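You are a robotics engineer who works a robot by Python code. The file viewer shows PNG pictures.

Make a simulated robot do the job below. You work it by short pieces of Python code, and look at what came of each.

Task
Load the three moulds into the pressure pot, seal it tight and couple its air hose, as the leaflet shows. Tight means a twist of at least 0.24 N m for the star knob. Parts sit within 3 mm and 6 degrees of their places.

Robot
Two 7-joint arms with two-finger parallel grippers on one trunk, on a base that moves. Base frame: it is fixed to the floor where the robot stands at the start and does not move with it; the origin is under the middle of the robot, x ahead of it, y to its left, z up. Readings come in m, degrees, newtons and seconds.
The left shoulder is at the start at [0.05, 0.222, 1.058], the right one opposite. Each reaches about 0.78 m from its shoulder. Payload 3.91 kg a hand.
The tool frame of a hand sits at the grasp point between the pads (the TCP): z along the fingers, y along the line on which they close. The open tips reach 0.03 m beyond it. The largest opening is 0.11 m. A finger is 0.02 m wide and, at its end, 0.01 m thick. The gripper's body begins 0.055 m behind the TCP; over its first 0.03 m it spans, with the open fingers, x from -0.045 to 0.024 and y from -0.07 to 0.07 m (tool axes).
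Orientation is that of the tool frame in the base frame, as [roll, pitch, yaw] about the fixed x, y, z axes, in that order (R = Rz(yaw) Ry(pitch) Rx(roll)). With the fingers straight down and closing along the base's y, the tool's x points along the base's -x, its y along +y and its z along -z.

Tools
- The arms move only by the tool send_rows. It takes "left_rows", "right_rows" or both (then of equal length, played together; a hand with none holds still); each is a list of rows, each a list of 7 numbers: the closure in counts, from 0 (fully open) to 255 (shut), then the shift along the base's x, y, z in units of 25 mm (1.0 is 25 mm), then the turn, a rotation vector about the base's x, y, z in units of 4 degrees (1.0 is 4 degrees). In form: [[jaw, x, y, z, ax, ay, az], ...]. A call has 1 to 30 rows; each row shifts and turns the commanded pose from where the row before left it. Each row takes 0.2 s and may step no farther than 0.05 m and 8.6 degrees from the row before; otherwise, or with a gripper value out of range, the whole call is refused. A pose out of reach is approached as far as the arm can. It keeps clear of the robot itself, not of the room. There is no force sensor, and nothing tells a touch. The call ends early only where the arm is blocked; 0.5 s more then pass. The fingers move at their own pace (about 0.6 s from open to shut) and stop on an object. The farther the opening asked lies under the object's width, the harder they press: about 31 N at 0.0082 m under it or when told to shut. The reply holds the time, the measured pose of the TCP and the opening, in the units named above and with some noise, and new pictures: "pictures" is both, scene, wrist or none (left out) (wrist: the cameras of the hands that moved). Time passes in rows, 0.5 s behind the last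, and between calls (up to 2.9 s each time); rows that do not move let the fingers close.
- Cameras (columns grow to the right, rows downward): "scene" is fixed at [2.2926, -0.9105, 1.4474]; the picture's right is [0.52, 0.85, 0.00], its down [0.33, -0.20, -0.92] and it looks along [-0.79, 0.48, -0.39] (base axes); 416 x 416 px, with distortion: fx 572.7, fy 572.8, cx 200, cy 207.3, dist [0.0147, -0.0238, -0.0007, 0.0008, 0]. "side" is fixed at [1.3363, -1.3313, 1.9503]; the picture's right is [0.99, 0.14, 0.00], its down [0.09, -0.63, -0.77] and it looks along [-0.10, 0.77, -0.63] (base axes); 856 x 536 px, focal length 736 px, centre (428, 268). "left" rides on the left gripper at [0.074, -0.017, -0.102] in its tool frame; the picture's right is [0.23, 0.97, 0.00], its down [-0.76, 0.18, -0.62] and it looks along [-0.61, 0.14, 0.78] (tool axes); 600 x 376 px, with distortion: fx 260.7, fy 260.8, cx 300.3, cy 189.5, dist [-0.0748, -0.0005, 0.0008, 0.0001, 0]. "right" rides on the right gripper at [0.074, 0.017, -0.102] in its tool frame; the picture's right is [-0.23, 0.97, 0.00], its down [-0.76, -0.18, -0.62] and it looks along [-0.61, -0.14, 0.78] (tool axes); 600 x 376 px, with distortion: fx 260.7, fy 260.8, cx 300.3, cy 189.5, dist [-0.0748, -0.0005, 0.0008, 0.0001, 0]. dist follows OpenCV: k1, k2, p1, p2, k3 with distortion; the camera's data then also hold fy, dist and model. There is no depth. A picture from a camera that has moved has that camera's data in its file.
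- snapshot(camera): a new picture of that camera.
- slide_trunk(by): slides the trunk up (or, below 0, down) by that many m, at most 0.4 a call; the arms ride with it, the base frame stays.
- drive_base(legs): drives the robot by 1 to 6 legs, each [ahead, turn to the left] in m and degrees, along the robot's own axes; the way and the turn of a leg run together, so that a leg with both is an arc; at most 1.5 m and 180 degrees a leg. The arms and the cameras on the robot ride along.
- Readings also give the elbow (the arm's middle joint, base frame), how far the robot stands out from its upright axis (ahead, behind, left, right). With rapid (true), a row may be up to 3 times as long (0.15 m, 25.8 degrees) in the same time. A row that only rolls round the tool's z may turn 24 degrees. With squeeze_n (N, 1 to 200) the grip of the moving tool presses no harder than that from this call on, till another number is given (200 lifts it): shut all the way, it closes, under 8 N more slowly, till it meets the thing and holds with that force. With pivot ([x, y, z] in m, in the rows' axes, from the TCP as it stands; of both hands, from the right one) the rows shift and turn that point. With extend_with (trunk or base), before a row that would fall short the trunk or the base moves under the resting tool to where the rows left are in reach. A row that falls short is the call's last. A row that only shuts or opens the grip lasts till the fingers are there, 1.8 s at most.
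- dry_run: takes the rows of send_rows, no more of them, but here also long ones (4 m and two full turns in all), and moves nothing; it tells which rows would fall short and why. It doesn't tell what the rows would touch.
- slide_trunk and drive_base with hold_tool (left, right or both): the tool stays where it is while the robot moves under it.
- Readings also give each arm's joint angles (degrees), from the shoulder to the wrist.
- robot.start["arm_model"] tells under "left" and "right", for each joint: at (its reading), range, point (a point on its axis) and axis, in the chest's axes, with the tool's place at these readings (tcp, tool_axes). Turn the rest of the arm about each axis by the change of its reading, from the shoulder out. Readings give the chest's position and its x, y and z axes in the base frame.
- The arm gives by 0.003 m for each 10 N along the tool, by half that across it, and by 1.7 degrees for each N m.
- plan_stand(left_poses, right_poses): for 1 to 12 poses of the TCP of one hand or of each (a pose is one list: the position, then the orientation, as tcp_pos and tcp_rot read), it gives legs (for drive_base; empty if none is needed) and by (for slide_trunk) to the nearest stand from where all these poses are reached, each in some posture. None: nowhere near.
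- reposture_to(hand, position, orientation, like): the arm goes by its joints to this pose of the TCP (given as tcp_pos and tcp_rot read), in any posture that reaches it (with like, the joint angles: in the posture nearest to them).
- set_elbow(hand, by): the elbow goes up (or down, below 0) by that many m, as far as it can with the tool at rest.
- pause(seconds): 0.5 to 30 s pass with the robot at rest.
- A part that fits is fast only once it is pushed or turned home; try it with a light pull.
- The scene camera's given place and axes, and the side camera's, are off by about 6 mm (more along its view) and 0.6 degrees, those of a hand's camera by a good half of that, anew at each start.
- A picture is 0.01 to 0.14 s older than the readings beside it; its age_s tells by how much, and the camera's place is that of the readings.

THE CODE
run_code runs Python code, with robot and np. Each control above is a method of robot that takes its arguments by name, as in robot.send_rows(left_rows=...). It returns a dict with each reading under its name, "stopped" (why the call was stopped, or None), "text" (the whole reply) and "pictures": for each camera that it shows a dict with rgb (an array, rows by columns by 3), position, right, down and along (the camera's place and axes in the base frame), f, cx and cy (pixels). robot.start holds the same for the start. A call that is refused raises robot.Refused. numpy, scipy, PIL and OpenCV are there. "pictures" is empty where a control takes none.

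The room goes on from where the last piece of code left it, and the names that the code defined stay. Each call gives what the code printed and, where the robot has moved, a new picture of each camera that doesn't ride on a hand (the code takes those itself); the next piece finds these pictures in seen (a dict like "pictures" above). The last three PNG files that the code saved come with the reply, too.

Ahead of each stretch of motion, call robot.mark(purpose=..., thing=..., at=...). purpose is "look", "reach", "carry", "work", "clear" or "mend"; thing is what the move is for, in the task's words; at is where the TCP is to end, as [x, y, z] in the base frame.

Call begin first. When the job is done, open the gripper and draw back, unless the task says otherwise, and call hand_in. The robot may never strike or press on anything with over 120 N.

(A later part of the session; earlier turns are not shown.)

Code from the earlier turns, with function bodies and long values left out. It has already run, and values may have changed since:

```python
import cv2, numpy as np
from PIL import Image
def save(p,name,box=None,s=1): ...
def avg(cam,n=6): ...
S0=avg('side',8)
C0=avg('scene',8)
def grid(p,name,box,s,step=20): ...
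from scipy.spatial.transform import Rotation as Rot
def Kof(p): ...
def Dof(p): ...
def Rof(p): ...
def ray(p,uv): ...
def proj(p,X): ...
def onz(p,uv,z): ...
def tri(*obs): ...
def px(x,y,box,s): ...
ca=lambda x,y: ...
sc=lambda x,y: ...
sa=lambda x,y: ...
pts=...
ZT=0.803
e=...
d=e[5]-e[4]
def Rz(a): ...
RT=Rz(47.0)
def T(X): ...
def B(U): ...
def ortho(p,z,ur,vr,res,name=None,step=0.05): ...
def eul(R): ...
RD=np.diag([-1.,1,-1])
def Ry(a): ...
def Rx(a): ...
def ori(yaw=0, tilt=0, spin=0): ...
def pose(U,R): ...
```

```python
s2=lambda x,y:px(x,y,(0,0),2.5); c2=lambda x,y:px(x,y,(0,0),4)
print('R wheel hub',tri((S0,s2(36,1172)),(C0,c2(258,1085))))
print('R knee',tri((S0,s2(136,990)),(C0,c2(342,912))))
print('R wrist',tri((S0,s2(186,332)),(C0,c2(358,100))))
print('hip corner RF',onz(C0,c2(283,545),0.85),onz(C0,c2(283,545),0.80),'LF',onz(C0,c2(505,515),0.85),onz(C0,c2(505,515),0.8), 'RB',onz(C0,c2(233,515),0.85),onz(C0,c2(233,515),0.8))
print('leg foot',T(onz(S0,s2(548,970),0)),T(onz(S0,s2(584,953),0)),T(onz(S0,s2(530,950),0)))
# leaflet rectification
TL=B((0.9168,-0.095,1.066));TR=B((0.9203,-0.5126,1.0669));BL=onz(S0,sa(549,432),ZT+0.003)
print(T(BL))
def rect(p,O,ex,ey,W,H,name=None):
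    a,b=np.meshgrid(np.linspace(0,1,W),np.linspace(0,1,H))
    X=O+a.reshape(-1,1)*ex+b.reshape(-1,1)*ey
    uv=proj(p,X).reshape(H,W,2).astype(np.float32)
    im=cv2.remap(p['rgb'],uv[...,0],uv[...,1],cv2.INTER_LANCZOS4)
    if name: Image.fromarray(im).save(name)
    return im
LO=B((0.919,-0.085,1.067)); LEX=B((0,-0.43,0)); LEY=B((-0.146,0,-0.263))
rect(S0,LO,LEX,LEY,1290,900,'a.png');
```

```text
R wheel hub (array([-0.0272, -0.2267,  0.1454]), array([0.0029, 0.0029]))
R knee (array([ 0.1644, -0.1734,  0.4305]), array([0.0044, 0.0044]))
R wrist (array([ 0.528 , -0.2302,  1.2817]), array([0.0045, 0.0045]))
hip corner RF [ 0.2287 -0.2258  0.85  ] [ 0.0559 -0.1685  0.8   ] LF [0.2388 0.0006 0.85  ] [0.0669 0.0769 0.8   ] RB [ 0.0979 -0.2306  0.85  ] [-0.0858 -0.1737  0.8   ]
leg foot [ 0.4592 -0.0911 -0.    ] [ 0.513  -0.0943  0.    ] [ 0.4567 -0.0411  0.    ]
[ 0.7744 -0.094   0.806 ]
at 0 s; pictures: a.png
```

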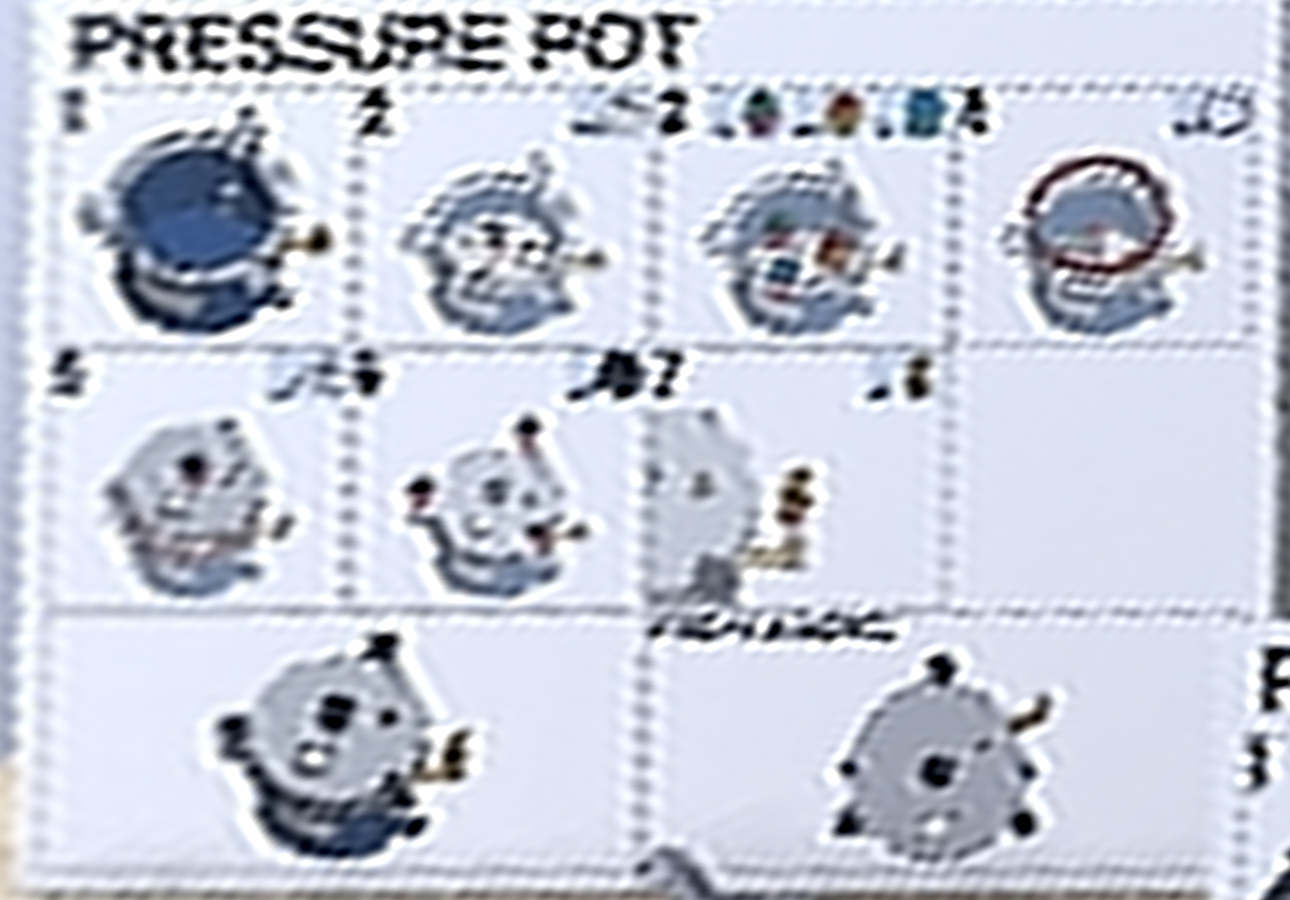

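```python
AM=robot.start['arm_model']
def rotv(a,t):
    a=a/np.linalg.norm(a); K=np.array([[0,-a[2],a[1]],[a[2],0,-a[0]],[-a[1],a[0],0]]); return np.eye(3)+np.sin(t)*K+(1-np.cos(t))*K@K
MD={h:dict(at=np.array(AM[h]['at']),pt=np.array(AM[h]['point']),ax=np.array(AM[h]['axis']),tcp=np.array(AM[h]['tcp']),R=Rot.from_matrix(np.array(AM[h]['tool_axes']).T).as_matrix(),rng=np.array(AM[h]['range'])) for h in('left','right')}
def fk(q,h='left'):
    m=MD[h]; R=np.eye(3); t=np.zeros(3); P=[];A=[]
    for i in range(7):
        P.append(R@m['pt'][i]+t); A.append(R@m['ax'][i])
        Ri=rotv(m['ax'][i],np.radians(q[i]-m['at'][i])); ti=m['pt'][i]-Ri@m['pt'][i]
        t=R@ti+t; R=R@Ri
    return R@m['tcp']+t,R@m['R'],np.array(P),np.array(A)
def chestT(u,v,hd,z): return np.array([u,v,z]),Rz(hd)   # in table axes
def ik(U,Rb,ch,q0,h='left',w=0.0,qref=None,it=80):
    # U table pos, Rb base orientation
    c,Rc=ch; p=Rc.T@(np.array(U)-c); Rt=Rc.T@RT.T@Rb; q=np.array(q0,float); rng=MD[h]['rng']
    for k in range(it):
        x,R,P,A=fk(q,h); e=np.r_[p-x,0.2*Rot.from_matrix(Rt@R.T).as_rotvec()]
        if np.linalg.norm(e)<1e-4: break
        J=np.vstack([np.cross(A,x-P).T,0.2*A.T])
        W=np.ones(7)
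        for _ in range(3):
            Jw=J*W; dq=W*(Jw.T@np.linalg.solve(Jw@Jw.T+1e-4*np.eye(6),e))
            dq=np.degrees(dq); dq*=min(1,15/np.abs(dq).max())
            bad=((q+dq<rng[:,0]+2)&(dq<0))|((q+dq>rng[:,1]-2)&(dq>0))
            if not (bad&(W>0)).any(): break
            W[bad]=0
        q=np.clip(q+dq,rng[:,0]+1,rng[:,1]-1)
    x,R,P,A=fk(q,h); err=np.linalg.norm(np.r_[p-x,0.2*Rot.from_matrix(Rt@R.T).as_rotvec()])
    return q,err,P@Rc.T+c
# obstacle point clouds (table axes)
def easel(u0,v0,v1):
    s,v=np.meshgrid(np.linspace(0,1,25),np.linspace(v0,v1,35)); s=s.ravel()
    return np.c_[u0+0.146*s,v.ravel(),0.803+0.264*s]
a=np.linspace(0,2*np.pi,40)
OB=dict(e1=easel(0.774,-0.09,-0.515),e2=easel(0.517,-0.72,-1.145),
 wall=np.array([[1.012,v,z] for v in np.arange(-1.7,0,0.02) for z in np.arange(0.8,1.4,0.02)]),
 pot=np.r_[np.c_[0.562+0.105*np.cos(a),-0.49+0.105*np.sin(a),np.full(40,0.925)],[[0.5048,-0.5908,0.95],[0.5023,-0.3904,0.95],[0.68,-0.489,0.95]]])
def segd(X,a,b):
    d=b-a; t=np.clip((X-a)@d/(d@d),0,1); return np.linalg.norm(X-a-t[:,None]*d,axis=1).min()
def clear(P,U,Rb):
    Rt=RT.T@Rb; out={}
    for k,X in OB.items():
        d=min(segd(X,P[1],P[3])-0.05,segd(X,P[3],P[5])-0.05,segd(X,P[5],U-0.1*Rt[:,2])-0.05)
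        Y=(X-U)@Rt
        def box(lo,hi): return np.linalg.norm(np.maximum(0,np.maximum(np.array(lo)-Y,Y-np.array(hi))),axis=1).min()
        d2=min(box((-0.045,-0.07,-0.11),(0.03,0.07,-0.055)),box((0.02,-0.045,-0.135),(0.095,0.02,-0.08)))
        out[k]=(round(d,3),round(d2,3))
    return out
rs=np.random.RandomState(0)
def sols(U,Rb,ch,n=40,h='left'):
    out=[]; rng=MD[h]['rng']
    for i in range(n):
        q0=np.array([rs.uniform(0,140),rs.uniform(10,120),rs.uniform(-130,60),rs.uniform(20,110),rs.uniform(-120,120),rs.uniform(20,110),rs.uniform(-150,150)])
        q,err,P=ik(U,Rb,ch,q0,h)
        if err<1e-3: out.append((q,P,clear(P,np.array(U),Rb)))
    return out
print('tripod leg',T(onz(C0,(16,263),0)))
for name,U,Rb,ch in [('rack',(0.815,-0.887,0.905),ori(-30),chestT(0.15,-0.62,-90,1.2)),('rack',(0.815,-0.887,0.905),ori(-30),chestT(0.15,-0.55,-90,1.2)),
   ('knobC',(0.948,-0.852,0.835),ori(-20,25),chestT(0.16,-0.62,-90,1.2)),('knobC',(0.948,-0.852,0.835),ori(-20,0),chestT(0.17,-0.72,-90,1.12)),('pot',(0.562,-0.49,0.91),ori(-30),chestT(0.15,-0.15,-90,1.2)),('pot',(0.562,-0.49,0.91),ori(-30),chestT(0.15,-0.55,-90,1.2))]:
    s=sols(U,Rb,ch); s.sort(key=lambda t:-t[1][3][2]); print(name,ch[0],len(s))
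    for q,P,c in s[::max(1,len(s)//6)]: print('  ',q.round(0),P[3].round(3),c)
```

```text
np.float64(0.28))}
   [ 109.   79. -142.   55.  -66.   66. -151.] [ 0.662 -0.669  1.207] {'e1': (np.float64(0.273), np.float64(0.298)), 'e2': (np.float64(0.062), np.float64(0.055)), 'wall': (np.float64(0.147), np.float64(0.123)), 'pot': (np.float64(0.206), np.float64(0.28))}
   [ 90.  32. 116.  55.  74.  69. 156.] [ 0.547 -0.842  1.192] {'e1': (np.float64(0.327), np.float64(0.298)), 'e2': (np.float64(0.028), np.float64(0.055)), 'wall': (np.float64(0.147), np.float64(0.123)), 'pot': (np.float64(0.223), np.float64(0.28))}
   [  49.   82.  -64.   55.  -86.   75. -149.] [ 0.664 -0.652  1.167] {'e1': (np.float64(0.251), np.float64(0.298)), 'e2': (np.float64(0.041), np.float64(0.055)), 'wall': (np.float64(0.147), np.float64(0.123)), 'pot': (np.float64(0.187), np.float64(0.28))}
   [  23.   76.  -23.   55. -100.   83. -149.] [ 0.66  -0.647  1.135] {'e1': (np.float64(0.241), np.float64(0.298)), 'e2': (np.float64(0.019), np.float64(0.055)), 'wall': (np.float64(0.147), np.float64(0.123)), 'pot': (np.float64(0.168), np.float64(0.28))}
   [  18.   72.  -10.   55. -109.   87. -150.] [ 0.654 -0.648  1.116] {'e1': (np.float64(0.238), np.float64(0.298)), 'e2': (np.float64(0.005), np.float64(0.055)), 'wall': (np.float64(0.147), np.float64(0.123)), 'pot': (np.float64(0.156), np.float64(0.28))}
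   [ 61.  29.  79.  55. -55. -95. -20.] [ 0.534 -0.821  1.082] {'e1': (np.float64(0.327), np.float64(0.298)), 'e2': (np.float64(-0.028), np.float64(0.055)), 'wall': (np.float64(0.147), np.float64(0.123)), 'pot': (np.float64(0.181), np.float64(0.28))}
knobC [ 0.16 -0.62  1.2 ] 18
   [  86.   86. -144.   49.  -59.   27. -152.] [ 0.678 -0.701  1.182] {'e1': (np.float64(0.234), np.float64(0.252)), 'e2': (np.float64(0.046), np.float64(0.191)), 'wall': (np.float64(0.054), np.float64(0.025)), 'pot': (np.float64(0.209), np.float64(0.287))}
   [  73.   87. -128.   49.  -63.   28. -151.] [ 0.679 -0.697  1.179] {'e1': (np.float64(0.232), np.float64(0.252)), 'e2': (np.float64(0.044), np.float64(0.191)), 'wall': (np.float64(0.054), np.float64(0.025)), 'pot': (np.float64(0.207), np.float64(0.287))}
   [  52.   87. -104.   49.  -66.   29. -150.] [ 0.679 -0.693  1.176] {'e1': (np.float64(0.23), np.float64(0.252)), 'e2': (np.float64(0.042), np.float64(0.191)), 'wall': (np.float64(0.054), np.float64(0.025)), 'pot': (np.float64(0.205), np.float64(0.287))}
   [  34.   87.  -85.   49.  -69.   29. -149.] [ 0.679 -0.69   1.174] {'e1': (np.float64(0.229), np.float64(0.252)), 'e2': (np.float64(0.041), np.float64(0.191)), 'wall': (np.float64(0.054), np.float64(0.025)), 'pot': (np.float64(0.204), np.float64(0.287))}
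   [ 84.  55. 141.  49.  78.  33. 140.] [ 0.632 -0.83   1.167] {'e1': (np.float64(0.26), np.float64(0.252)), 'e2': (np.float64(0.016), np.float64(0.191)), 'wall': (np.float64(0.054), np.float64(0.025)), 'pot': (np.float64(0.226), np.float64(0.287))}
   [ 63.  44. 117.  49. 115.  51. 144.] [ 0.6   -0.847  1.1  ] {'e1': (np.float64(0.26), np.float64(0.252)), 'e2': (np.float64(-0.039), np.float64(0.191)), 'wall': (np.float64(0.054), np.float64(0.025)), 'pot': (np.float64(0.21), np.float64(0.287))}
knobC [ 0.17 -0.72  1.12] 18
   [-46. 102. -43.  36.  -0.  62. 168.] [ 0.687 -0.813  1.142] {'e1': (np.float64(0.278), np.float64(0.273)), 'e2': (np.float64(0.023), np.float64(0.205)), 'wall': (np.float64(0.015), np.float64(0.001)), 'pot': (np.float64(0.212), np.float64(0.329))}
   [-42. 101. -44.  36.  -4.  62. 170.] [ 0.687 -0.809  1.141] {'e1': (np.float64(0.276), np.float64(0.273)), 'e2': (np.float64(0.022), np.float64(0.205)), 'wall': (np.float64(0.015), np.float64(0.001)), 'pot': (np.float64(0.211), np.float64(0.329))}
   [-64. 106. -45.  36.  22.  63. 162.] [ 0.682 -0.837  1.137] {'e1': (np.float64(0.284), np.float64(0.273)), 'e2': (np.float64(0.019), np.float64(0.205)), 'wall': (np.float64(0.015), np.float64(0.001)), 'pot': (np.float64(0.215), np.float64(0.329))}
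   [ 37.  95. -87.  36. 136. -67.   1.] [ 0.69  -0.768  1.124] {'e1': (np.float64(0.259), np.float64(0.273)), 'e2': (np.float64(0.007), np.float64(0.205)), 'wall': (np.float64(0.014), np.float64(0.001)), 'pot': (np.float64(0.198), np.float64(0.329))}
   [ 91.  67. 124.  36.  61.  71. 152.] [ 0.673 -0.871  1.11 ] {'e1': (np.float64(0.289), np.float64(0.273)), 'e2': (np.float64(-0.006), np.float64(0.205)), 'wall': (np.float64(0.015), np.float64(0.001)), 'pot': (np.float64(0.217), np.float64(0.329))}
   [ 59.  61. 103.  36. 109.  86. 151.] [ 0.662 -0.878  1.051] {'e1': (np.float64(0.29), np.float64(0.273)), 'e2': (np.float64(-0.043), np.float64(0.205)), 'wall': (np.float64(0.015), np.float64(0.001)), 'pot': (np.float64(0.211), np.float64(0.329))}
pot [ 0.15 -0.15  1.2 ] 30
   [-38. 132. -10. 112. 115. -31.  79.] [ 0.596 -0.337  1.342] {'e1': (np.float64(0.236), np.float64(0.199)), 'e2': (np.float64(0.188), np.float64(0.151)), 'wall': (np.float64(0.366), np.float64(0.376)), 'pot': (np.float64(0.081), np.float64(0.046))}
   [ 98. -17. 118. 112.  93.  63. 146.] [ 0.304 -0.489  1.231] {'e1': (np.float64(0.236), np.float64(0.199)), 'e2': (np.float64(0.188), np.float64(0.151)), 'wall': (np.float64(0.4), np.float64(0.376)), 'pot': (np.float64(0.081), np.float64(0.046))}
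   [ 114.   85. -136.  112.  -96.   69.  -93.] [ 0.668 -0.242  1.203] {'e1': (np.float64(0.236), np.float64(0.199)), 'e2': (np.float64(0.188), np.float64(0.151)), 'wall': (np.float64(0.295), np.float64(0.376)), 'pot': (np.float64(0.081), np.float64(0.046))}
   [  91.   86. -111.  112.  -98.   72.  -93.] [ 0.668 -0.238  1.194] {'e1': (np.float64(0.232), np.float64(0.199)), 'e2': (np.float64(0.188), np.float64(0.151)), 'wall': (np.float64(0.294), np.float64(0.376)), 'pot': (np.float64(0.081), np.float64(0.046))}
   [ 67.  86. -85. 112. -99.  73. -93.] [ 0.668 -0.236  1.186] {'e1': (np.float64(0.228), np.float64(0.199)), 'e2': (np.float64(0.188), np.float64(0.151)), 'wall': (np.float64(0.294), np.float64(0.376)), 'pot': (np.float64(0.081), np.float64(0.046))}
   [ 53. -20.  72. 112. 121. 105. 158.] [ 0.286 -0.433  1.035] {'e1': (np.float64(0.236), np.float64(0.199)), 'e2': (np.float64(0.188), np.float64(0.151)), 'wall': (np.float64(0.4), np.float64(0.376)), 'pot': (np.float64(0.081), np.float64(0.046))}
pot [ 0.15 -0.55  1.2 ] 33
   [  28.  141. -130.  139.    0.   -6.  120.] [ 0.572 -0.484  1.388] {'e1': (np.float64(0.236), np.float64(0.199)), 'e2': (np.float64(0.188), np.float64(0.151)), 'wall': (np.float64(0.39), np.float64(0.376)), 'pot': (np.float64(0.081), np.float64(0.046))}
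   [  33.  144. -131.  139. -143.    8.  -99.] [ 0.56  -0.463  1.387] {'e1': (np.float64(0.236), np.float64(0.199)), 'e2': (np.float64(0.188), np.float64(0.151)), 'wall': (np.float64(0.4), np.float64(0.376)), 'pot': (np.float64(0.081), np.float64(0.046))}
   [  34.  145. -131.  139. -136.    9. -106.] [ 0.556 -0.457  1.387] {'e1': (np.float64(0.236), np.float64(0.199)), 'e2': (np.float64(0.188), np.float64(0.151)), 'wall': (np.float64(0.4), np.float64(0.376)), 'pot': (np.float64(0.081), np.float64(0.046))}
   [  21.  136. -128.  139.  -47.  -10.  170.] [ 0.589 -0.515  1.386] {'e1': (np.float64(0.236), np.float64(0.199)), 'e2': (np.float64(0.188), np.float64(0.151)), 'wall': (np.float64(0.373), np.float64(0.376)), 'pot': (np.float64(0.081), np.float64(0.046))}
   [167.  57.  67. 139. 107.  33.  26.] [ 0.631 -0.625  1.346] {'e1': (np.float64(0.236), np.float64(0.199)), 'e2': (np.float64(0.181), np.float64(0.151)), 'wall': (np.float64(0.331), np.float64(0.376)), 'pot': (np.float64(0.081), np.float64(0.046))}
   [ -27.  121. -104.  139.  107.   41.   30.] [ 0.638 -0.657  1.323] {'e1': (np.float64(0.236), np.float64(0.199)), 'e2': (np.float64(0.165), np.float64(0.151)), 'wall': (np.float64(0.324), np.float64(0.376)), 'pot': (np.float64(0.081), np.float64(0.046))}
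   [ 53.  37. 131. 139. 121. 102.  56.] [ 0.563 -0.775  1.051] {'e1': (np.float64(0.236), np.float64(0.199)), 'e2': (np.float64(0.03), np.float64(0.151)), 'wall': (np.float64(0.399), np.float64(0.376)), 'pot': (np.float64(0.081), np.float64(0.046))}
at 0 s; pictures: none, as the robot has not moved
```

```python
print('tripod leg',T(onz(C0,(16,263),0)))
for i in range(4):
    r=robot.snapshot(camera='left'); p=r['pictures']['left']; print(list(r.keys()),p['position'],p['along'],p['right'],p['age_s'])
r=robot.dry_run(left_rows=[[0,1,0,0,0,0,0]]); print(r['text'], list(r.keys()))
import inspect
print([m for m in dir(robot) if not m.startswith('_')])
# camera mount from the start readings
p=robot.start['pictures']['left']; R0=Rot.from_euler('xyz',robot.start['left_tcp_rot'],degrees=True).as_matrix()
print(R0.T@(p['position']-np.array(robot.start['left_tcp_pos'])),Rof(p)@R0)
L0=avg('left',6); grid(L0,'a.png',(0,0,600,376),2,step=50)
```

```text
tripod leg [-0.5882  0.1293  0.    ]
['stopped', 'text', 'taken', 'pictures'] [0.1846 0.0914 1.2782] [ 0.608   0.1402 -0.7814] [-0.2294  0.9734 -0.0039] 0.039
['stopped', 'text', 'taken', 'pictures'] [0.1846 0.0914 1.2782] [ 0.608   0.1402 -0.7814] [-0.2294  0.9734 -0.0039] 0.039
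['stopped', 'text', 'taken', 'pictures'] [0.1846 0.0914 1.2782] [ 0.608   0.1402 -0.7814] [-0.2294  0.9734 -0.0039] 0.039
['stopped', 'text', 'taken', 'pictures'] [0.1846 0.0914 1.2782] [ 0.608   0.1402 -0.7814] [-0.2294  0.9734 -0.0039] 0.039
every row is in reach ['stopped', 'text', 'every row is in reach', 'pictures']
['Refused', 'start']
[ 0.072  -0.0171 -0.1019] [[ 0.226   0.9742  0.0018]
 [-0.7617  0.1779 -0.6229]
 [-0.6071  0.1394  0.7822]]
at 0 s; pictures: scene, side, a.png
```

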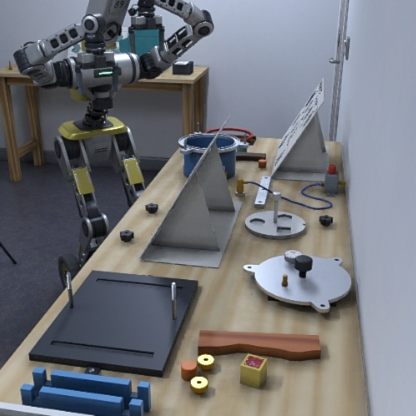

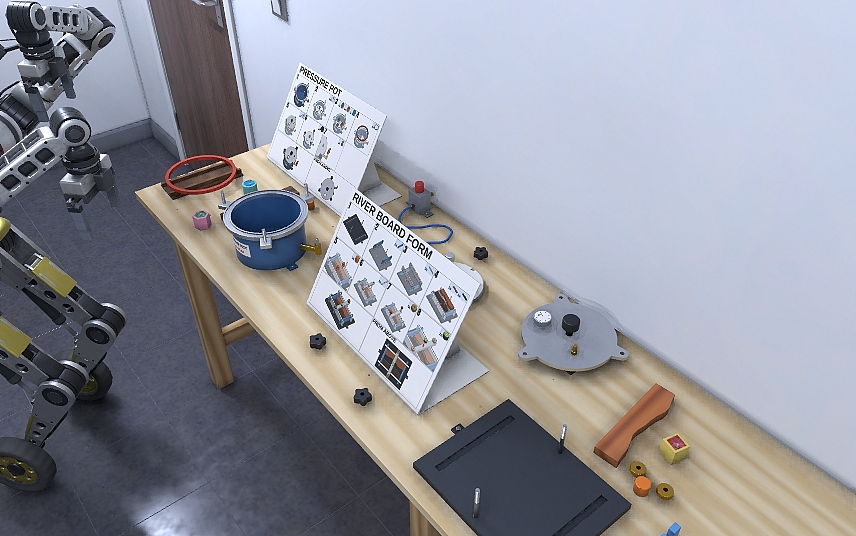

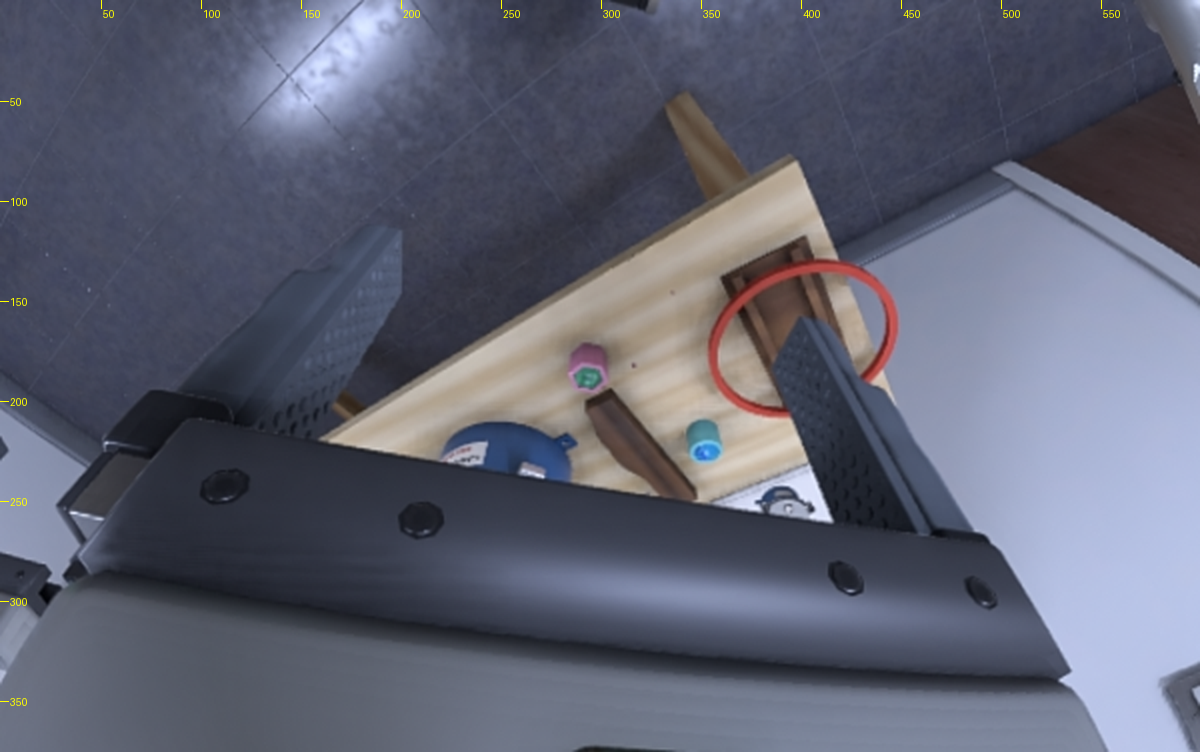

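```python
RM=Rot.from_matrix((Rof(robot.start['pictures']['left'])@R0)).as_matrix(); TM=np.array([0.074,-0.017,-0.102])
def camat(U,Rb):
    p={k:L0[k] for k in('f','fy','cx','cy','dist')}; Rc=RM@Rb.T
    p.update(position=B(U)+Rb@TM,right=Rc[0],down=Rc[1],along=Rc[2]); return p
MASK=np.zeros((376,600),np.uint8)
for poly in ([(0,376),(0,330),(38,280),(28,248),(60,205),(90,195),(130,150),(180,112),(201,115),(201,150),(160,220),(415,260),(385,185),(400,158),(415,162),(440,195),(487,268),(535,335),(555,376)],):
    cv2.fillPoly(MASK,[np.array(poly,np.int32)],1)
def circ(c,r,z,n=60):
    a=np.linspace(0,2*np.pi,n+1); return np.c_[c[0]+r*np.cos(a),c[1]+r*np.sin(a),np.full(n+1,z)]
def seg(a,b,n=12): return np.linspace(a,b,n)
def draw(im,p,curves,col=(255,255,0),s=1,off=(0,0),th=1):
    for c in curves:
        X=B(c); cc=(X-p['position'])@Rof(p).T; ok=(cc[:,2]>0.01)&((cc[:,0]**2+cc[:,1]**2)/cc[:,2]**2<3.6)
        uv=(proj(p,X)-np.array(off)+0.5)*s-0.5
        for i in range(len(uv)-1):
            if ok[i] and ok[i+1]: cv2.line(im,tuple(int(x) for x in (uv[i]*16).round()),tuple(int(x) for x in (uv[i+1]*16).round()),col,th,cv2.LINE_AA,4)
    return im
PC=np.array([0.562,-0.49])
WF=[circ(PC,0.085,0.925),circ(PC,0.105,0.925),circ(PC,0.085,0.81),seg((0.635,-0.49,0.81),(0.635,-0.49,0.85))]+[seg((x,y,0.92),(x,y,0.95)) for x,y in[(0.5048,-0.5908),(0.5023,-0.3904),(0.68,-0.489)]]
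for s in(0,0.31,0.6,0.9,1): WF.append(seg((0.774+0.146*s,-0.09,0.803+0.264*s),(0.774+0.146*s,-0.515,0.803+0.264*s)))
for v in np.linspace(-0.09,-0.515,5): WF.append(seg((0.774,v,0.803),(0.92,v,1.067)))
def sim(U,Rb,W=None):
    im=np.zeros((376,600,3),np.uint8); im[MASK>0]=(70,70,90); return draw(im,camat(U,Rb),W or WF)
V=[((0.68,-0.38,1.10),ori(10,30)),((0.66,-0.40,1.12),ori(0,25)),((0.60,-0.48,1.08),ori(-20,0)),((0.63,-0.5,1.12),ori(-20,0))]
ims=[sim(*v) for v in V]; Image.fromarray(np.vstack([np.hstack(ims[:2]),np.hstack(ims[2:])])).save('a.png')
def brief(U,Rb,ch,q0):
    q,err,P=ik(U,Rb,ch,q0); c=clear(P,np.array(U),Rb); print(q.round(0),'err %.4f'%err,'elbow',P[3].round(3),{k:float(min(v)) for k,v in c.items()}); return q
q=np.array(robot.start['left_joint angles'])
for U,Rb in V: q=brief(U,Rb,chestT(0.15,-0.16,-90,1.2),q)
```

```text
[  82.  111.  -70.  128. -108.  111.  -69.] err 0.0000 elbow [ 0.656 -0.12   1.219] {'e1': 0.239, 'e2': 0.271, 'wall': 0.306, 'pot': 0.18}
[  85.  108.  -66.  127. -102.  112.  -77.] err 0.0000 elbow [ 0.66  -0.134  1.215] {'e1': 0.249, 'e2': 0.271, 'wall': 0.302, 'pot': 0.206}
[ 84.  94. -71. 112. -84. 102. -91.] err 0.0000 elbow [ 0.67  -0.207  1.207] {'e1': 0.236, 'e2': 0.178, 'wall': 0.292, 'pot': 0.188}
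[ 88.  89. -67. 101. -86. 111. -97.] err 0.0001 elbow [ 0.67  -0.233  1.207] {'e1': 0.237, 'e2': 0.177, 'wall': 0.293, 'pot': 0.225}
at 0 s; pictures: a.png
```

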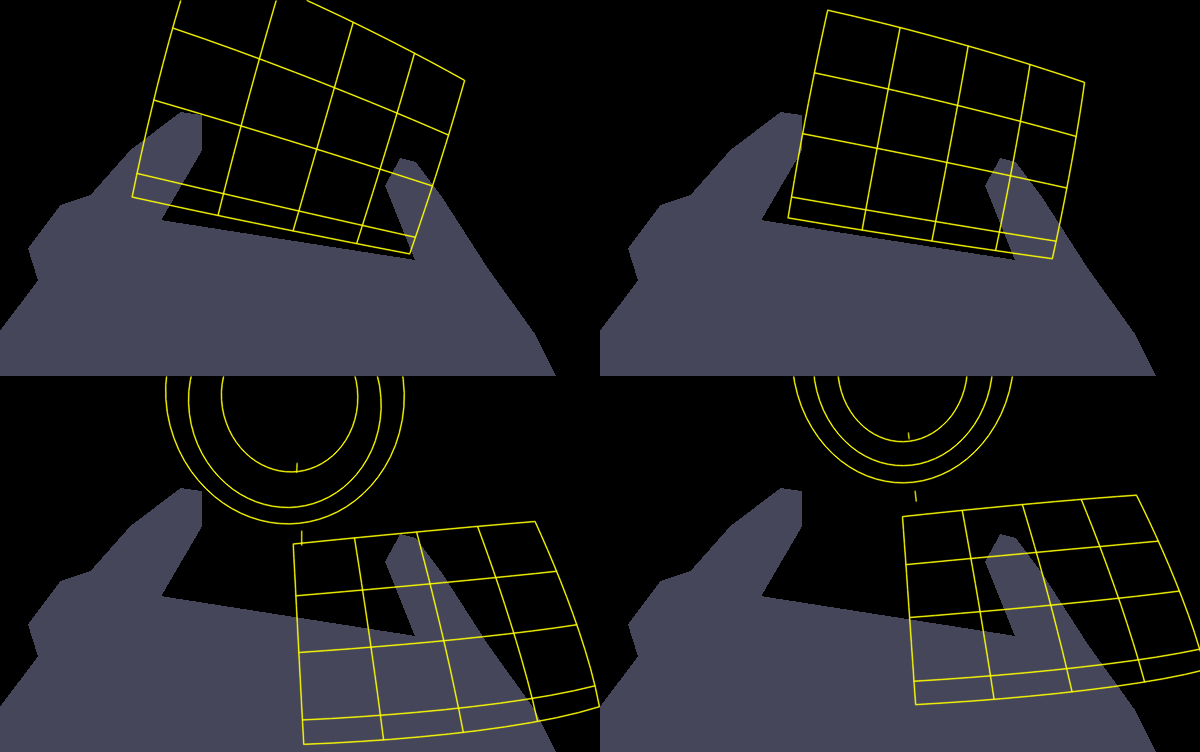

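```python
ST=robot.start; LOG=[]
def upd(r,show=True):
    global ST
    ST=r; LOG.append({k:v for k,v in r.items() if k!='pictures'})
    if show: status()
    return r
def tcp(r=None):
    r=r or ST; return T(r['left_tcp_pos']),Rot.from_euler('xyz',r['left_tcp_rot'],degrees=True).as_matrix()
def ang(Rb):
    M=RT.T@Rb@RD; z=-M[:,2]; return np.degrees(np.arctan2(M[1,0],M[0,0])),np.degrees(np.arcsin(z[0])),np.degrees(np.arcsin(z[1]))
def status():
    U,R=tcp(); b=ST.get('robot x, y, heading'); 
    print('t %.1f'%ST['time'],'stopped',ST['stopped'],'tcp',U.round(4),'yaw,tu,tv',np.round(ang(R),2),'w',ST['left_grip_width'],'q',ST['left_joint angles'],'elb',T(ST['left_elbow']).round(3))
    if b is not None: print('   base',T([b[0],b[1],0])[:2].round(4),round(b[2]-47,2),'chest',T(ST['chest position']).round(4))
def mark(purpose,thing,U): robot.mark(purpose=purpose,thing=thing,at=[float(x) for x in B(U)])
mark('reach','mould rack',(0.815,-0.887,0.905))
r=upd(robot.slide_trunk(by=0.16)); print(r['text'])
r=upd(robot.drive_base(legs=[[0.22,0],[0,-43.1]])); print(r['text'])
```

```text
t 1.0 stopped the arm was blocked (arm near the robot's body); the commanded pose is now the measured one tcp [ 0.255  -0.1127  1.1883] yaw,tu,tv [-46.8   -0.08  -0.21] w 0.1102 q [132.5, 32.8, -73.4, 105.0, -41.1, 113.1, -91.3] elb [0.433 0.076 1.252]
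   base [0.002  0.0018] -46.9 chest [ 0.001  -0.0004  1.0707]
time: 1.0
left_tcp_pos: [0.2563, 0.1096, 1.1883]
left_tcp_rot: [-179.8, 0.1, -179.8]
left_grip_width: 0.1102
left_joint angles: [132.5, 32.8, -73.4, 105.0, -41.1, 113.1, -91.3]
left_elbow: [0.2393, 0.3683, 1.2524]
right_tcp_pos: [0.4989, -0.1984, 1.1048]
right_tcp_rot: [179.9, 0.0, -180.0]
right_grip_width: 0.1103
right_joint angles: [111.0, 31.4, -80.2, 70.1, -79.1, 115.2, -137.3]
right_elbow: [0.2969, -0.3595, 1.1676]
trunk travel left (down, up): [-0.311, 0.171]
robot x, y, heading: [-0.0, 0.0027, 0.1]
stands out: [0.547, 0.293, 0.432, 0.428]
chest position: [0.001, 0.0005, 1.0707]
chest axes: [[1.0, 0.0, 0.0005], [0.0, 1.0, 0.0], [-0.0005, 0.0, 1.0]]
stopped: the arm was blocked (arm near the robot's body); the commanded pose is now the measured one
t 5.0 stopped None tcp [ 0.2604 -0.4166  1.1885] yaw,tu,tv [-89.4  -0.1  -0.1] w 0.1102 q [132.4, 32.8, -73.4, 105.1, -41.1, 113.1, -91.3] elb [ 0.517 -0.396  1.252]
   base [ 0.1489 -0.1599] -89.3 chest [ 0.1494 -0.16    1.0714]
time: 5.0
left_tcp_pos: [0.4823, -0.0937, 1.1885]
left_tcp_rot: [-179.9, 0.1, 137.6]
left_grip_width: 0.1102
left_joint angles: [132.4, 32.8, -73.4, 105.1, -41.1, 113.1, -91.3]
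left_elbow: [0.6421, 0.1082, 1.2516]
right_tcp_pos: [0.4525, -0.4837, 1.1052]
right_tcp_rot: [-179.9, 0.0, 137.7]
right_grip_width: 0.1103
right_joint angles: [111.0, 31.4, -80.2, 70.2, -79.1, 115.2, -137.3]
right_elbow: [0.1936, -0.4648, 1.1681]
trunk travel left (down, up): [-0.313, 0.169]
robot x, y, heading: [0.2185, -0.0002, -42.3]
stands out: [0.547, 0.293, 0.432, 0.428]
chest position: [0.2189, 0.0001, 1.0714]
chest axes: [[0.7379, -0.6749, 0.0], [0.6749, 0.7379, 0.0], [0.0, 0.0, 1.0]]
at 5 s; pictures: scene, side
```

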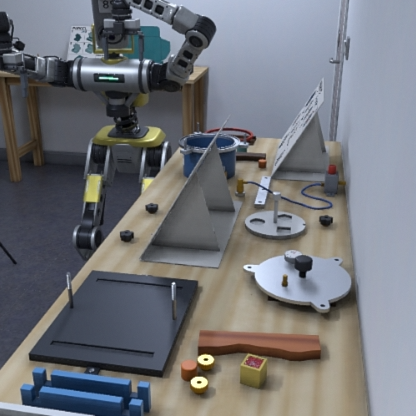

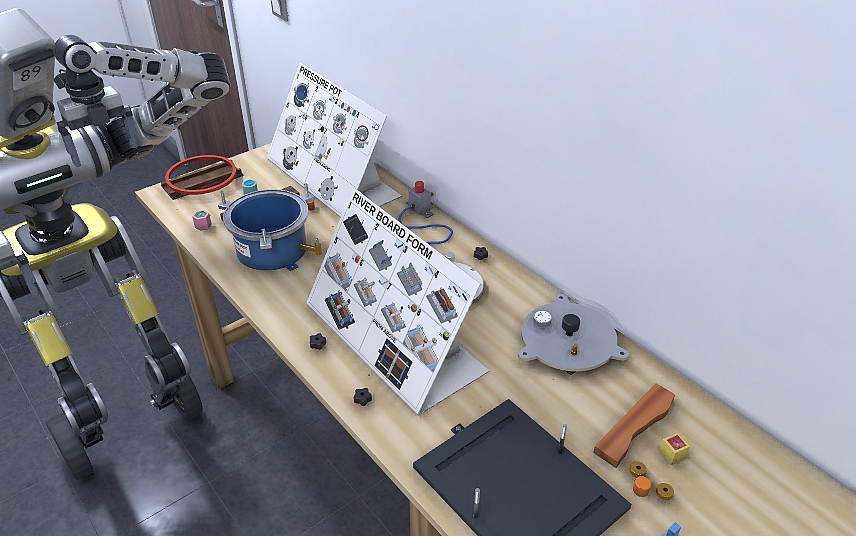

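```python
from scipy.spatial.transform import Slerp
CMD=list(tcp()); JAW=0
def resync():
    global CMD
    CMD=list(tcp())
def plan(wps,speed=0.04,rspeed=7.0,blend=0.04,start=None,ease=True):
    # wps: list of (U,R); corners rounded; returns list of (U,R) per row
    s0=start or CMD; W=[(np.array(s0[0],float),s0[1])]+[(np.array(u,float),r) for u,r in wps]
    L=[max(np.linalg.norm(b[0]-a[0])/speed,np.degrees(Rot.from_matrix(b[1]@a[1].T).magnitude())/rspeed,1e-6) for a,b in zip(W[:-1],W[1:])]
    S=np.r_[0,np.cumsum(L)]; Ps=np.array([w[0] for w in W]); sl=Slerp(S,Rot.from_matrix([w[1] for w in W]))
    def pos(s):
        p=np.array([np.interp(s,S,Ps[:,k]) for k in range(3)])
        for i in range(1,len(W)-1):
            b=min(blend/speed,L[i-1]/2,L[i]/2)
            if abs(s-S[i])<b:
                t=(s-S[i]+b)/(2*b); A=Ps[i]+(Ps[i-1]-Ps[i])*b/L[i-1]; C=Ps[i]+(Ps[i+1]-Ps[i])*b/L[i]
                p=(1-t)**2*A+2*t*(1-t)*Ps[i]+t*t*C
        return p
    tot=S[-1]
    if ease and tot>1.5:
        n=int(np.ceil(tot+1.5)); w=np.ones(n); w[0]=0.45; w[-1]=0.35; w[-2]=min(w[-2],0.75)
    else: n=max(1,int(np.ceil(tot))); w=np.ones(n)
    ss=np.cumsum(w)/w.sum()*tot; ss[-1]=tot
    return [(pos(s),sl(min(s,tot)).as_matrix()) for s in ss]
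def torows(path,jaw,start=None):
    s0=start or CMD; u,R=s0; rows=[]; n=len(path)
    jaws=[jaw]*n if np.isscalar(jaw) else jaw
    for (u2,R2),j in zip(path,jaws):
        rows.append([float(j)]+[float(x) for x in B(u2-u)/0.025]+[float(x) for x in np.degrees(Rot.from_matrix(R2@R.T).as_rotvec())/4]); u,R=u2,R2
    return rows
def send(path,jaw=None,**kw):
    global CMD,JAW
    if jaw is None: jaw=JAW
    rows=torows(path,jaw)
    for i in range(0,len(rows),30):
        r=robot.send_rows(left_rows=rows[i:i+30],pictures='none',**kw); upd(r,False)
        if r['stopped']: break
    JAW=rows[-1][0]
    if r['stopped']: resync()
    else: CMD=[np.array(path[-1][0]),path[-1][1]]
    status(); U,R=tcp(); print('   err mm',((U-CMD[0])*1000).round(1),'rot',T(np.degrees(Rot.from_matrix(R@CMD[1].T).as_rotvec())).round(2))
    extra=[l for l in r['text'].split('\n') if l.split(':')[0] not in robot.start]
    if extra: print('   ',extra)
    return r
def go(wps,jaw=None,speed=0.04,rspeed=7.0,blend=0.04,dry=False,**kw):
    path=plan(wps,speed,rspeed,blend)
    d=robot.dry_run(left_rows=torows(path,JAW)[:30])['text']
    if dry or not d.startswith('every row is in reach'): print('DRY:',d); return None
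    return send(path,jaw,**kw)
PIC={}
def look(name,n=4,s=2,show='l.png'):
    p=avg('left',n); p['tcp']=tcp(); p['cmd']=(CMD[0].copy(),CMD[1].copy()); p['q']=ST['left_joint angles']; p['w']=ST['left_grip_width']; PIC[name]=p
    Rb=Rof(p).T@RM; print('   cam-derived tcp',T(p['position']-Rb@TM).round(4),np.round(ang(Rb),2))
    if show: grid(p,show,(0,0,600,376),s,step=50)
    return p
mark('reach','mould rack',(0.50,-0.48,1.04))
r=go([((0.42,-0.47,1.12),ori(-50)),((0.50,-0.48,1.04),ori(-25))])
if r: look('pot1')
```

```text
t 7.7 stopped None tcp [ 0.499  -0.4813  1.0397] yaw,tu,tv [-25.1    0.1   -0.27] w 0.1102 q [130.9, 78.5, -102.0, 117.1, -69.5, 111.0, -74.0] elb [ 0.661 -0.266  1.12 ]
   base [ 0.1489 -0.1599] -89.4 chest [ 0.1494 -0.16    1.0715]
   err mm [-1.  -1.3 -0.3] rot [-0.27 -0.1  -0.1 ]
    ["left joints allow a turn about the tool's z of: [100.0, -250.0]"]
   cam-derived tcp [ 0.4992 -0.4811  1.0395] [-25.02   0.27  -0.09]
at 8 s; pictures: scene, side, l.png
```

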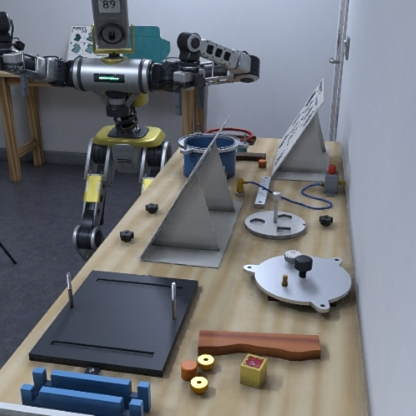

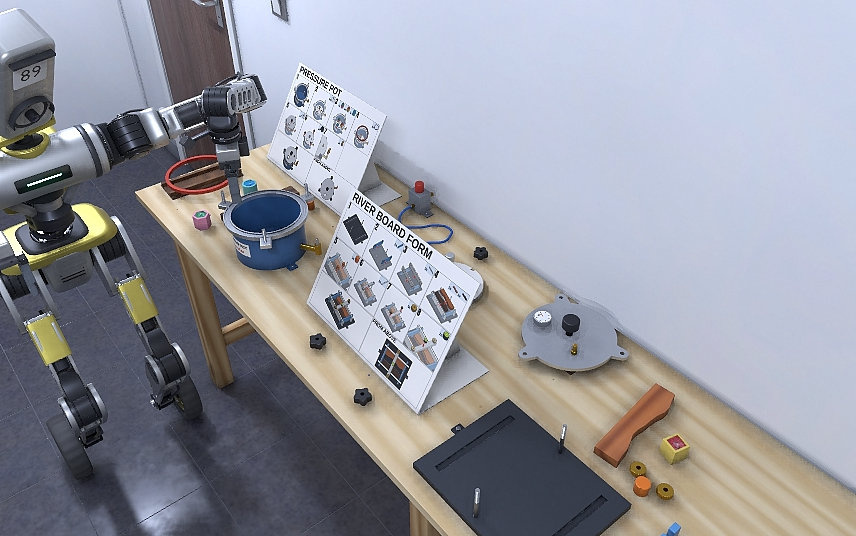

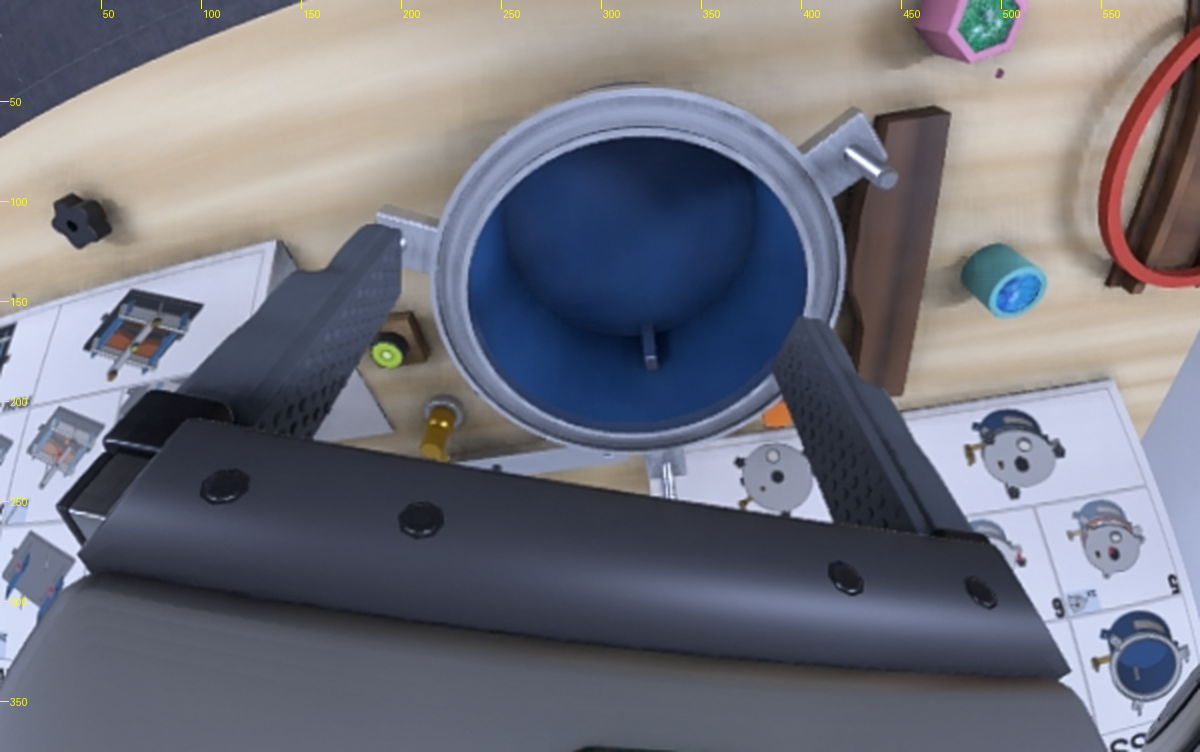

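```python
mark('reach','mould rack',(0.50,-0.48,1.19))
r=upd(robot.slide_trunk(by=0.15)); resync(); print(r['right_tcp_pos'],r['right_joint angles'],r['trunk travel left (down, up)'])
look('pot2');
```

```text
t 10.1 stopped None tcp [ 0.5005 -0.481   1.1872] yaw,tu,tv [-25.2    0.1   -0.27] w 0.1102 q [133.8, 78.5, -105.5, 117.4, -69.4, 110.2, -74.4] elb [ 0.66  -0.263  1.272]
   base [ 0.1489 -0.1599] -89.4 chest [ 0.1498 -0.1596  1.221 ]
[0.4528, -0.485, 1.2543] [110.7, 31.5, -80.1, 70.4, -79.3, 115.1, -137.2] [-0.463, 0.019]
   cam-derived tcp [ 0.4999 -0.4818  1.1869] [-25.12   0.22  -0.18]
at 10 s; pictures: scene, side, l.png
```

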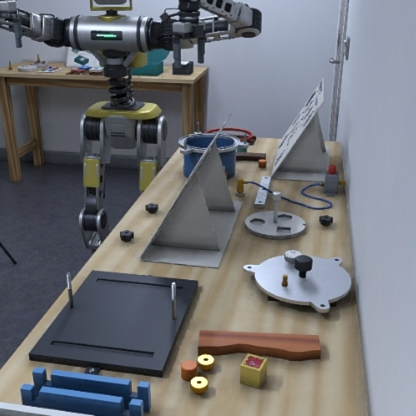

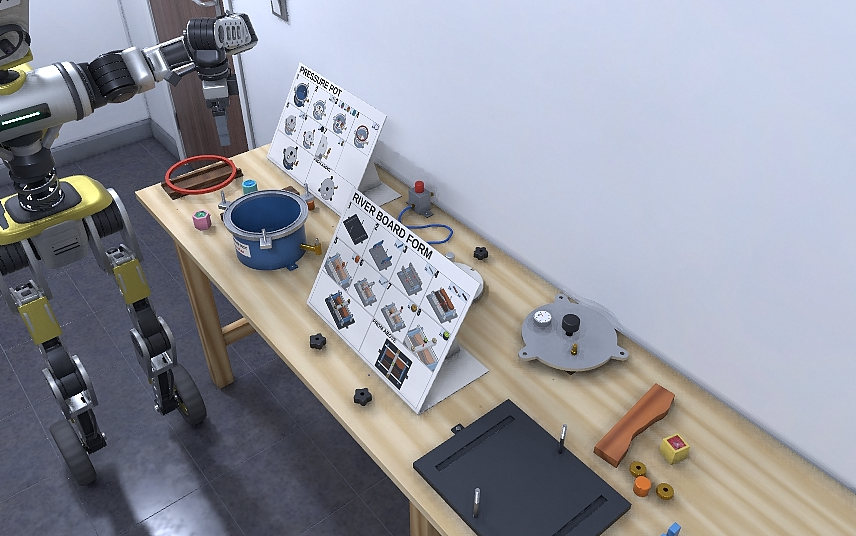

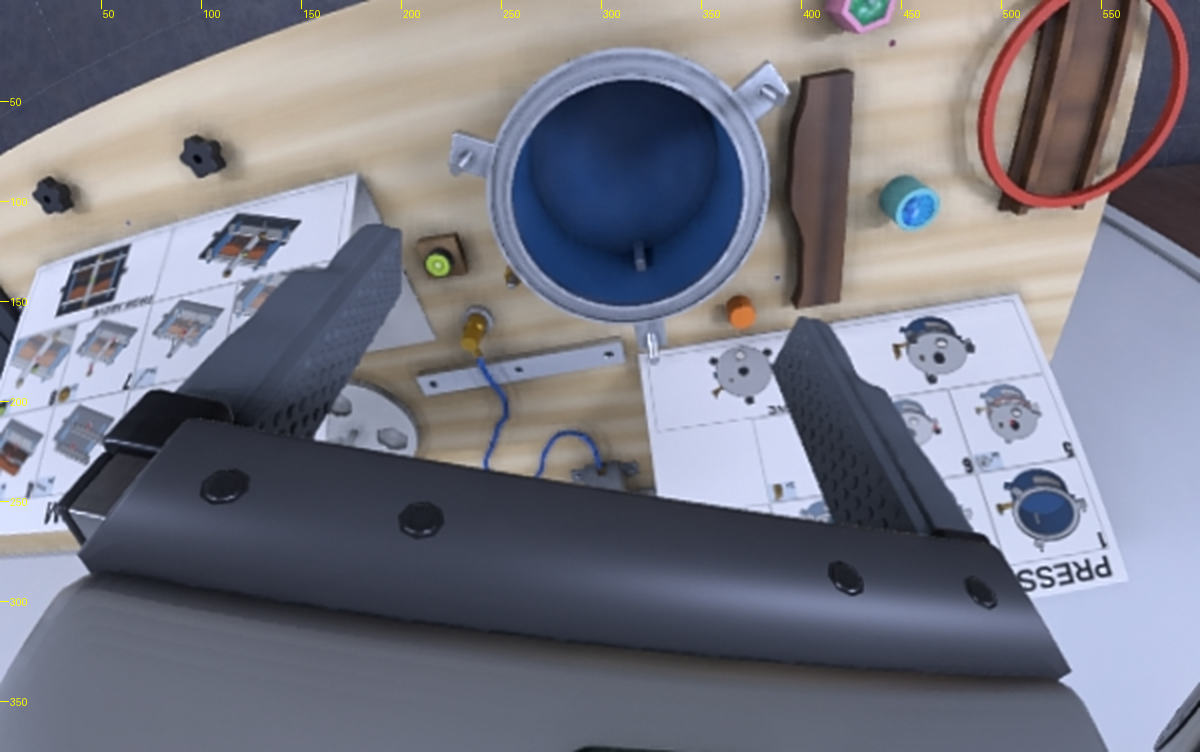

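```python
V=[((0.74,-0.41,1.12),ori(0,15)),((0.76,-0.41,1.12),ori(5,10)),((0.72,-0.40,1.12),ori(0,15)),((0.76,-0.39,1.13),ori(0,12))]
ims=[sim(*v) for v in V]; Image.fromarray(np.vstack([np.hstack(ims[:2]),np.hstack(ims[2:])])).save('a.png')
def chest(): 
    c=T(ST['chest position']); return c,RT.T@np.array(ST['chest axes']).T
for U,Rb in V: q=brief(U,Rb,chest(),ST['left_joint angles'])
```

```text
[ 100.  107.  -81.  106. -104.  107.  -97.] err 0.0000 elbow [ 0.662 -0.138  1.212] {'e1': 0.191, 'e2': 0.262, 'wall': 0.243, 'pot': 0.216}
[ 100.  105.  -81.   97. -101.  108.  -97.] err 0.0000 elbow [ 0.664 -0.147  1.214] {'e1': 0.166, 'e2': 0.266, 'wall': 0.211, 'pot': 0.224}
[ 100.  109.  -81.  111. -102.  108.  -93.] err 0.0000 elbow [ 0.659 -0.127  1.211] {'e1': 0.207, 'e2': 0.269, 'wall': 0.263, 'pot': 0.216}
[ 100.  109.  -79.  101. -102.  109. -103.] err 0.0000 elbow [ 0.66  -0.128  1.211] {'e1': 0.179, 'e2': 0.288, 'wall': 0.22, 'pot': 0.233}
at 10 s; pictures: a.png
```

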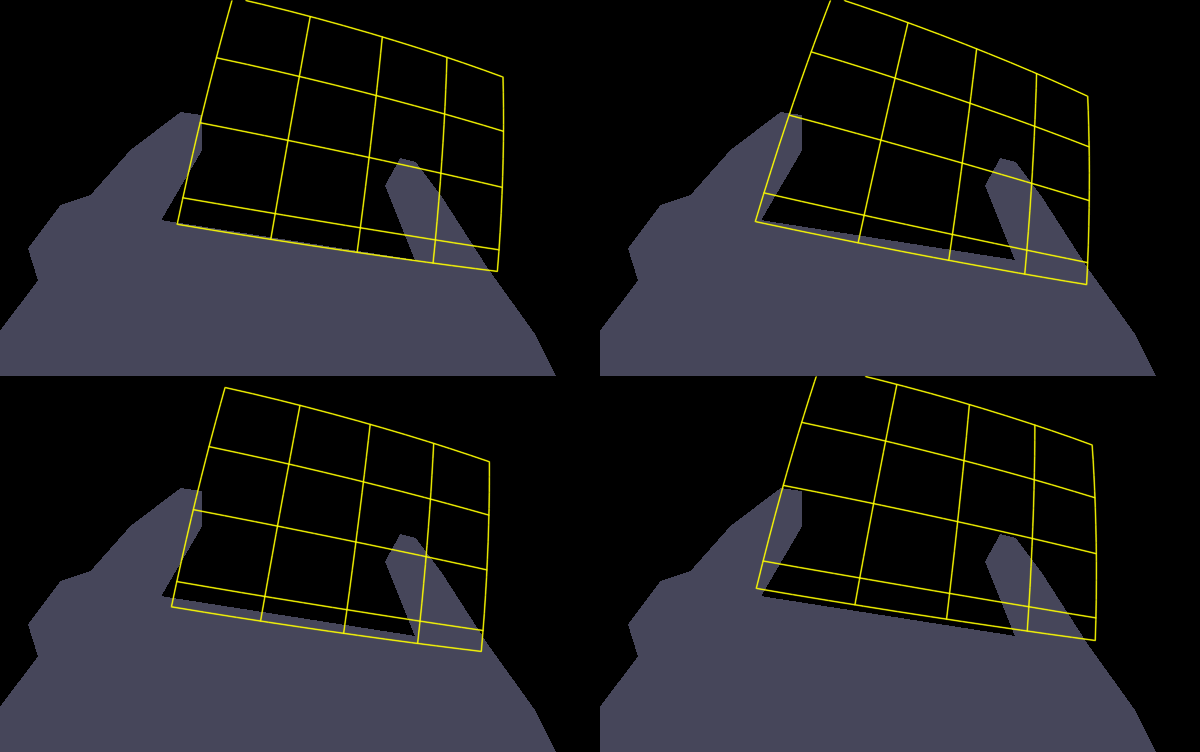

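```python
mark('look','leaflet',(0.75,-0.41,1.125))
r=go([((0.75,-0.41,1.125),ori(10,14))])
if r:
    p=look('leaf',10)
    rect(p,B((0.921,-0.08,1.07)),B((0,-0.445,0)),B((-0.15,0,-0.27)),1500,1040,'a.png')
```

```text
DRY: left hand would fall short: row 3, 4, 5, 6, 7, 8, 9 (row 3: joint 6 at its end (1 is at the shoulder); short by 0.018 m and 2.0 degrees; another posture of the arm reaches the last pose; with extend_with the robot looks for a place from which the rows are in reach)
at 10 s; pictures: scene, side
```

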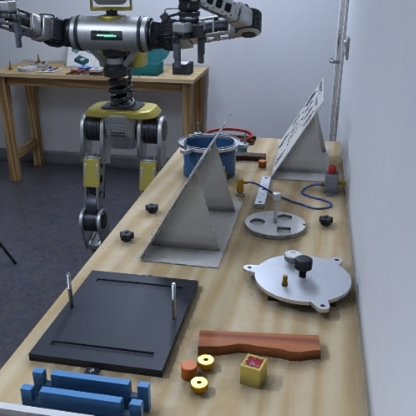

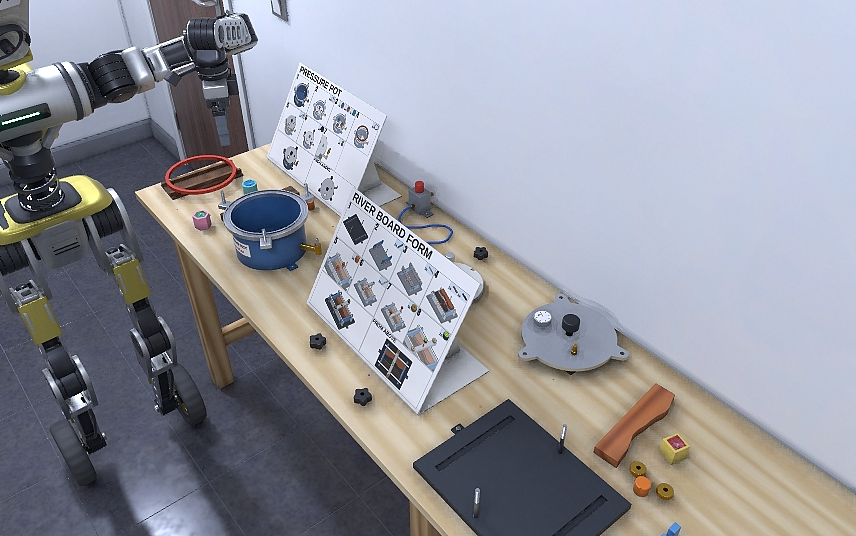

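```python
for w in ([((0.60,-0.47,1.12),ori(-15,0)),((0.75,-0.41,1.125),ori(10,14))],
          [((0.60,-0.47,1.11),ori(-15,3)),((0.75,-0.42,1.11),ori(10,14))],
          [((0.75,-0.44,1.11),ori(10,14))],
          [((0.75,-0.44,1.10),ori(15,14))]):
    go(w,dry=True)
```

```text
DRY: every row is in reach
DRY: every row is in reach
DRY: left hand would fall short: row 4, 5, 6, 7, 8, 9 (row 4: joint 1, 6 at its end (1 is at the shoulder); short by 0.033 m and 5.0 degrees; another posture of the arm reaches the last pose; with extend_with the robot looks for a place from which the rows are in reach)
DRY: left hand would fall short: row 4, 5, 6, 7, 8, 9 (row 4: joint 1, 6 at its end (1 is at the shoulder); short by 0.032 m and 5.0 degrees; another posture of the arm reaches the last pose; with extend_with the robot looks for a place from which the rows are in reach)
at 10 s; pictures: scene, side
```

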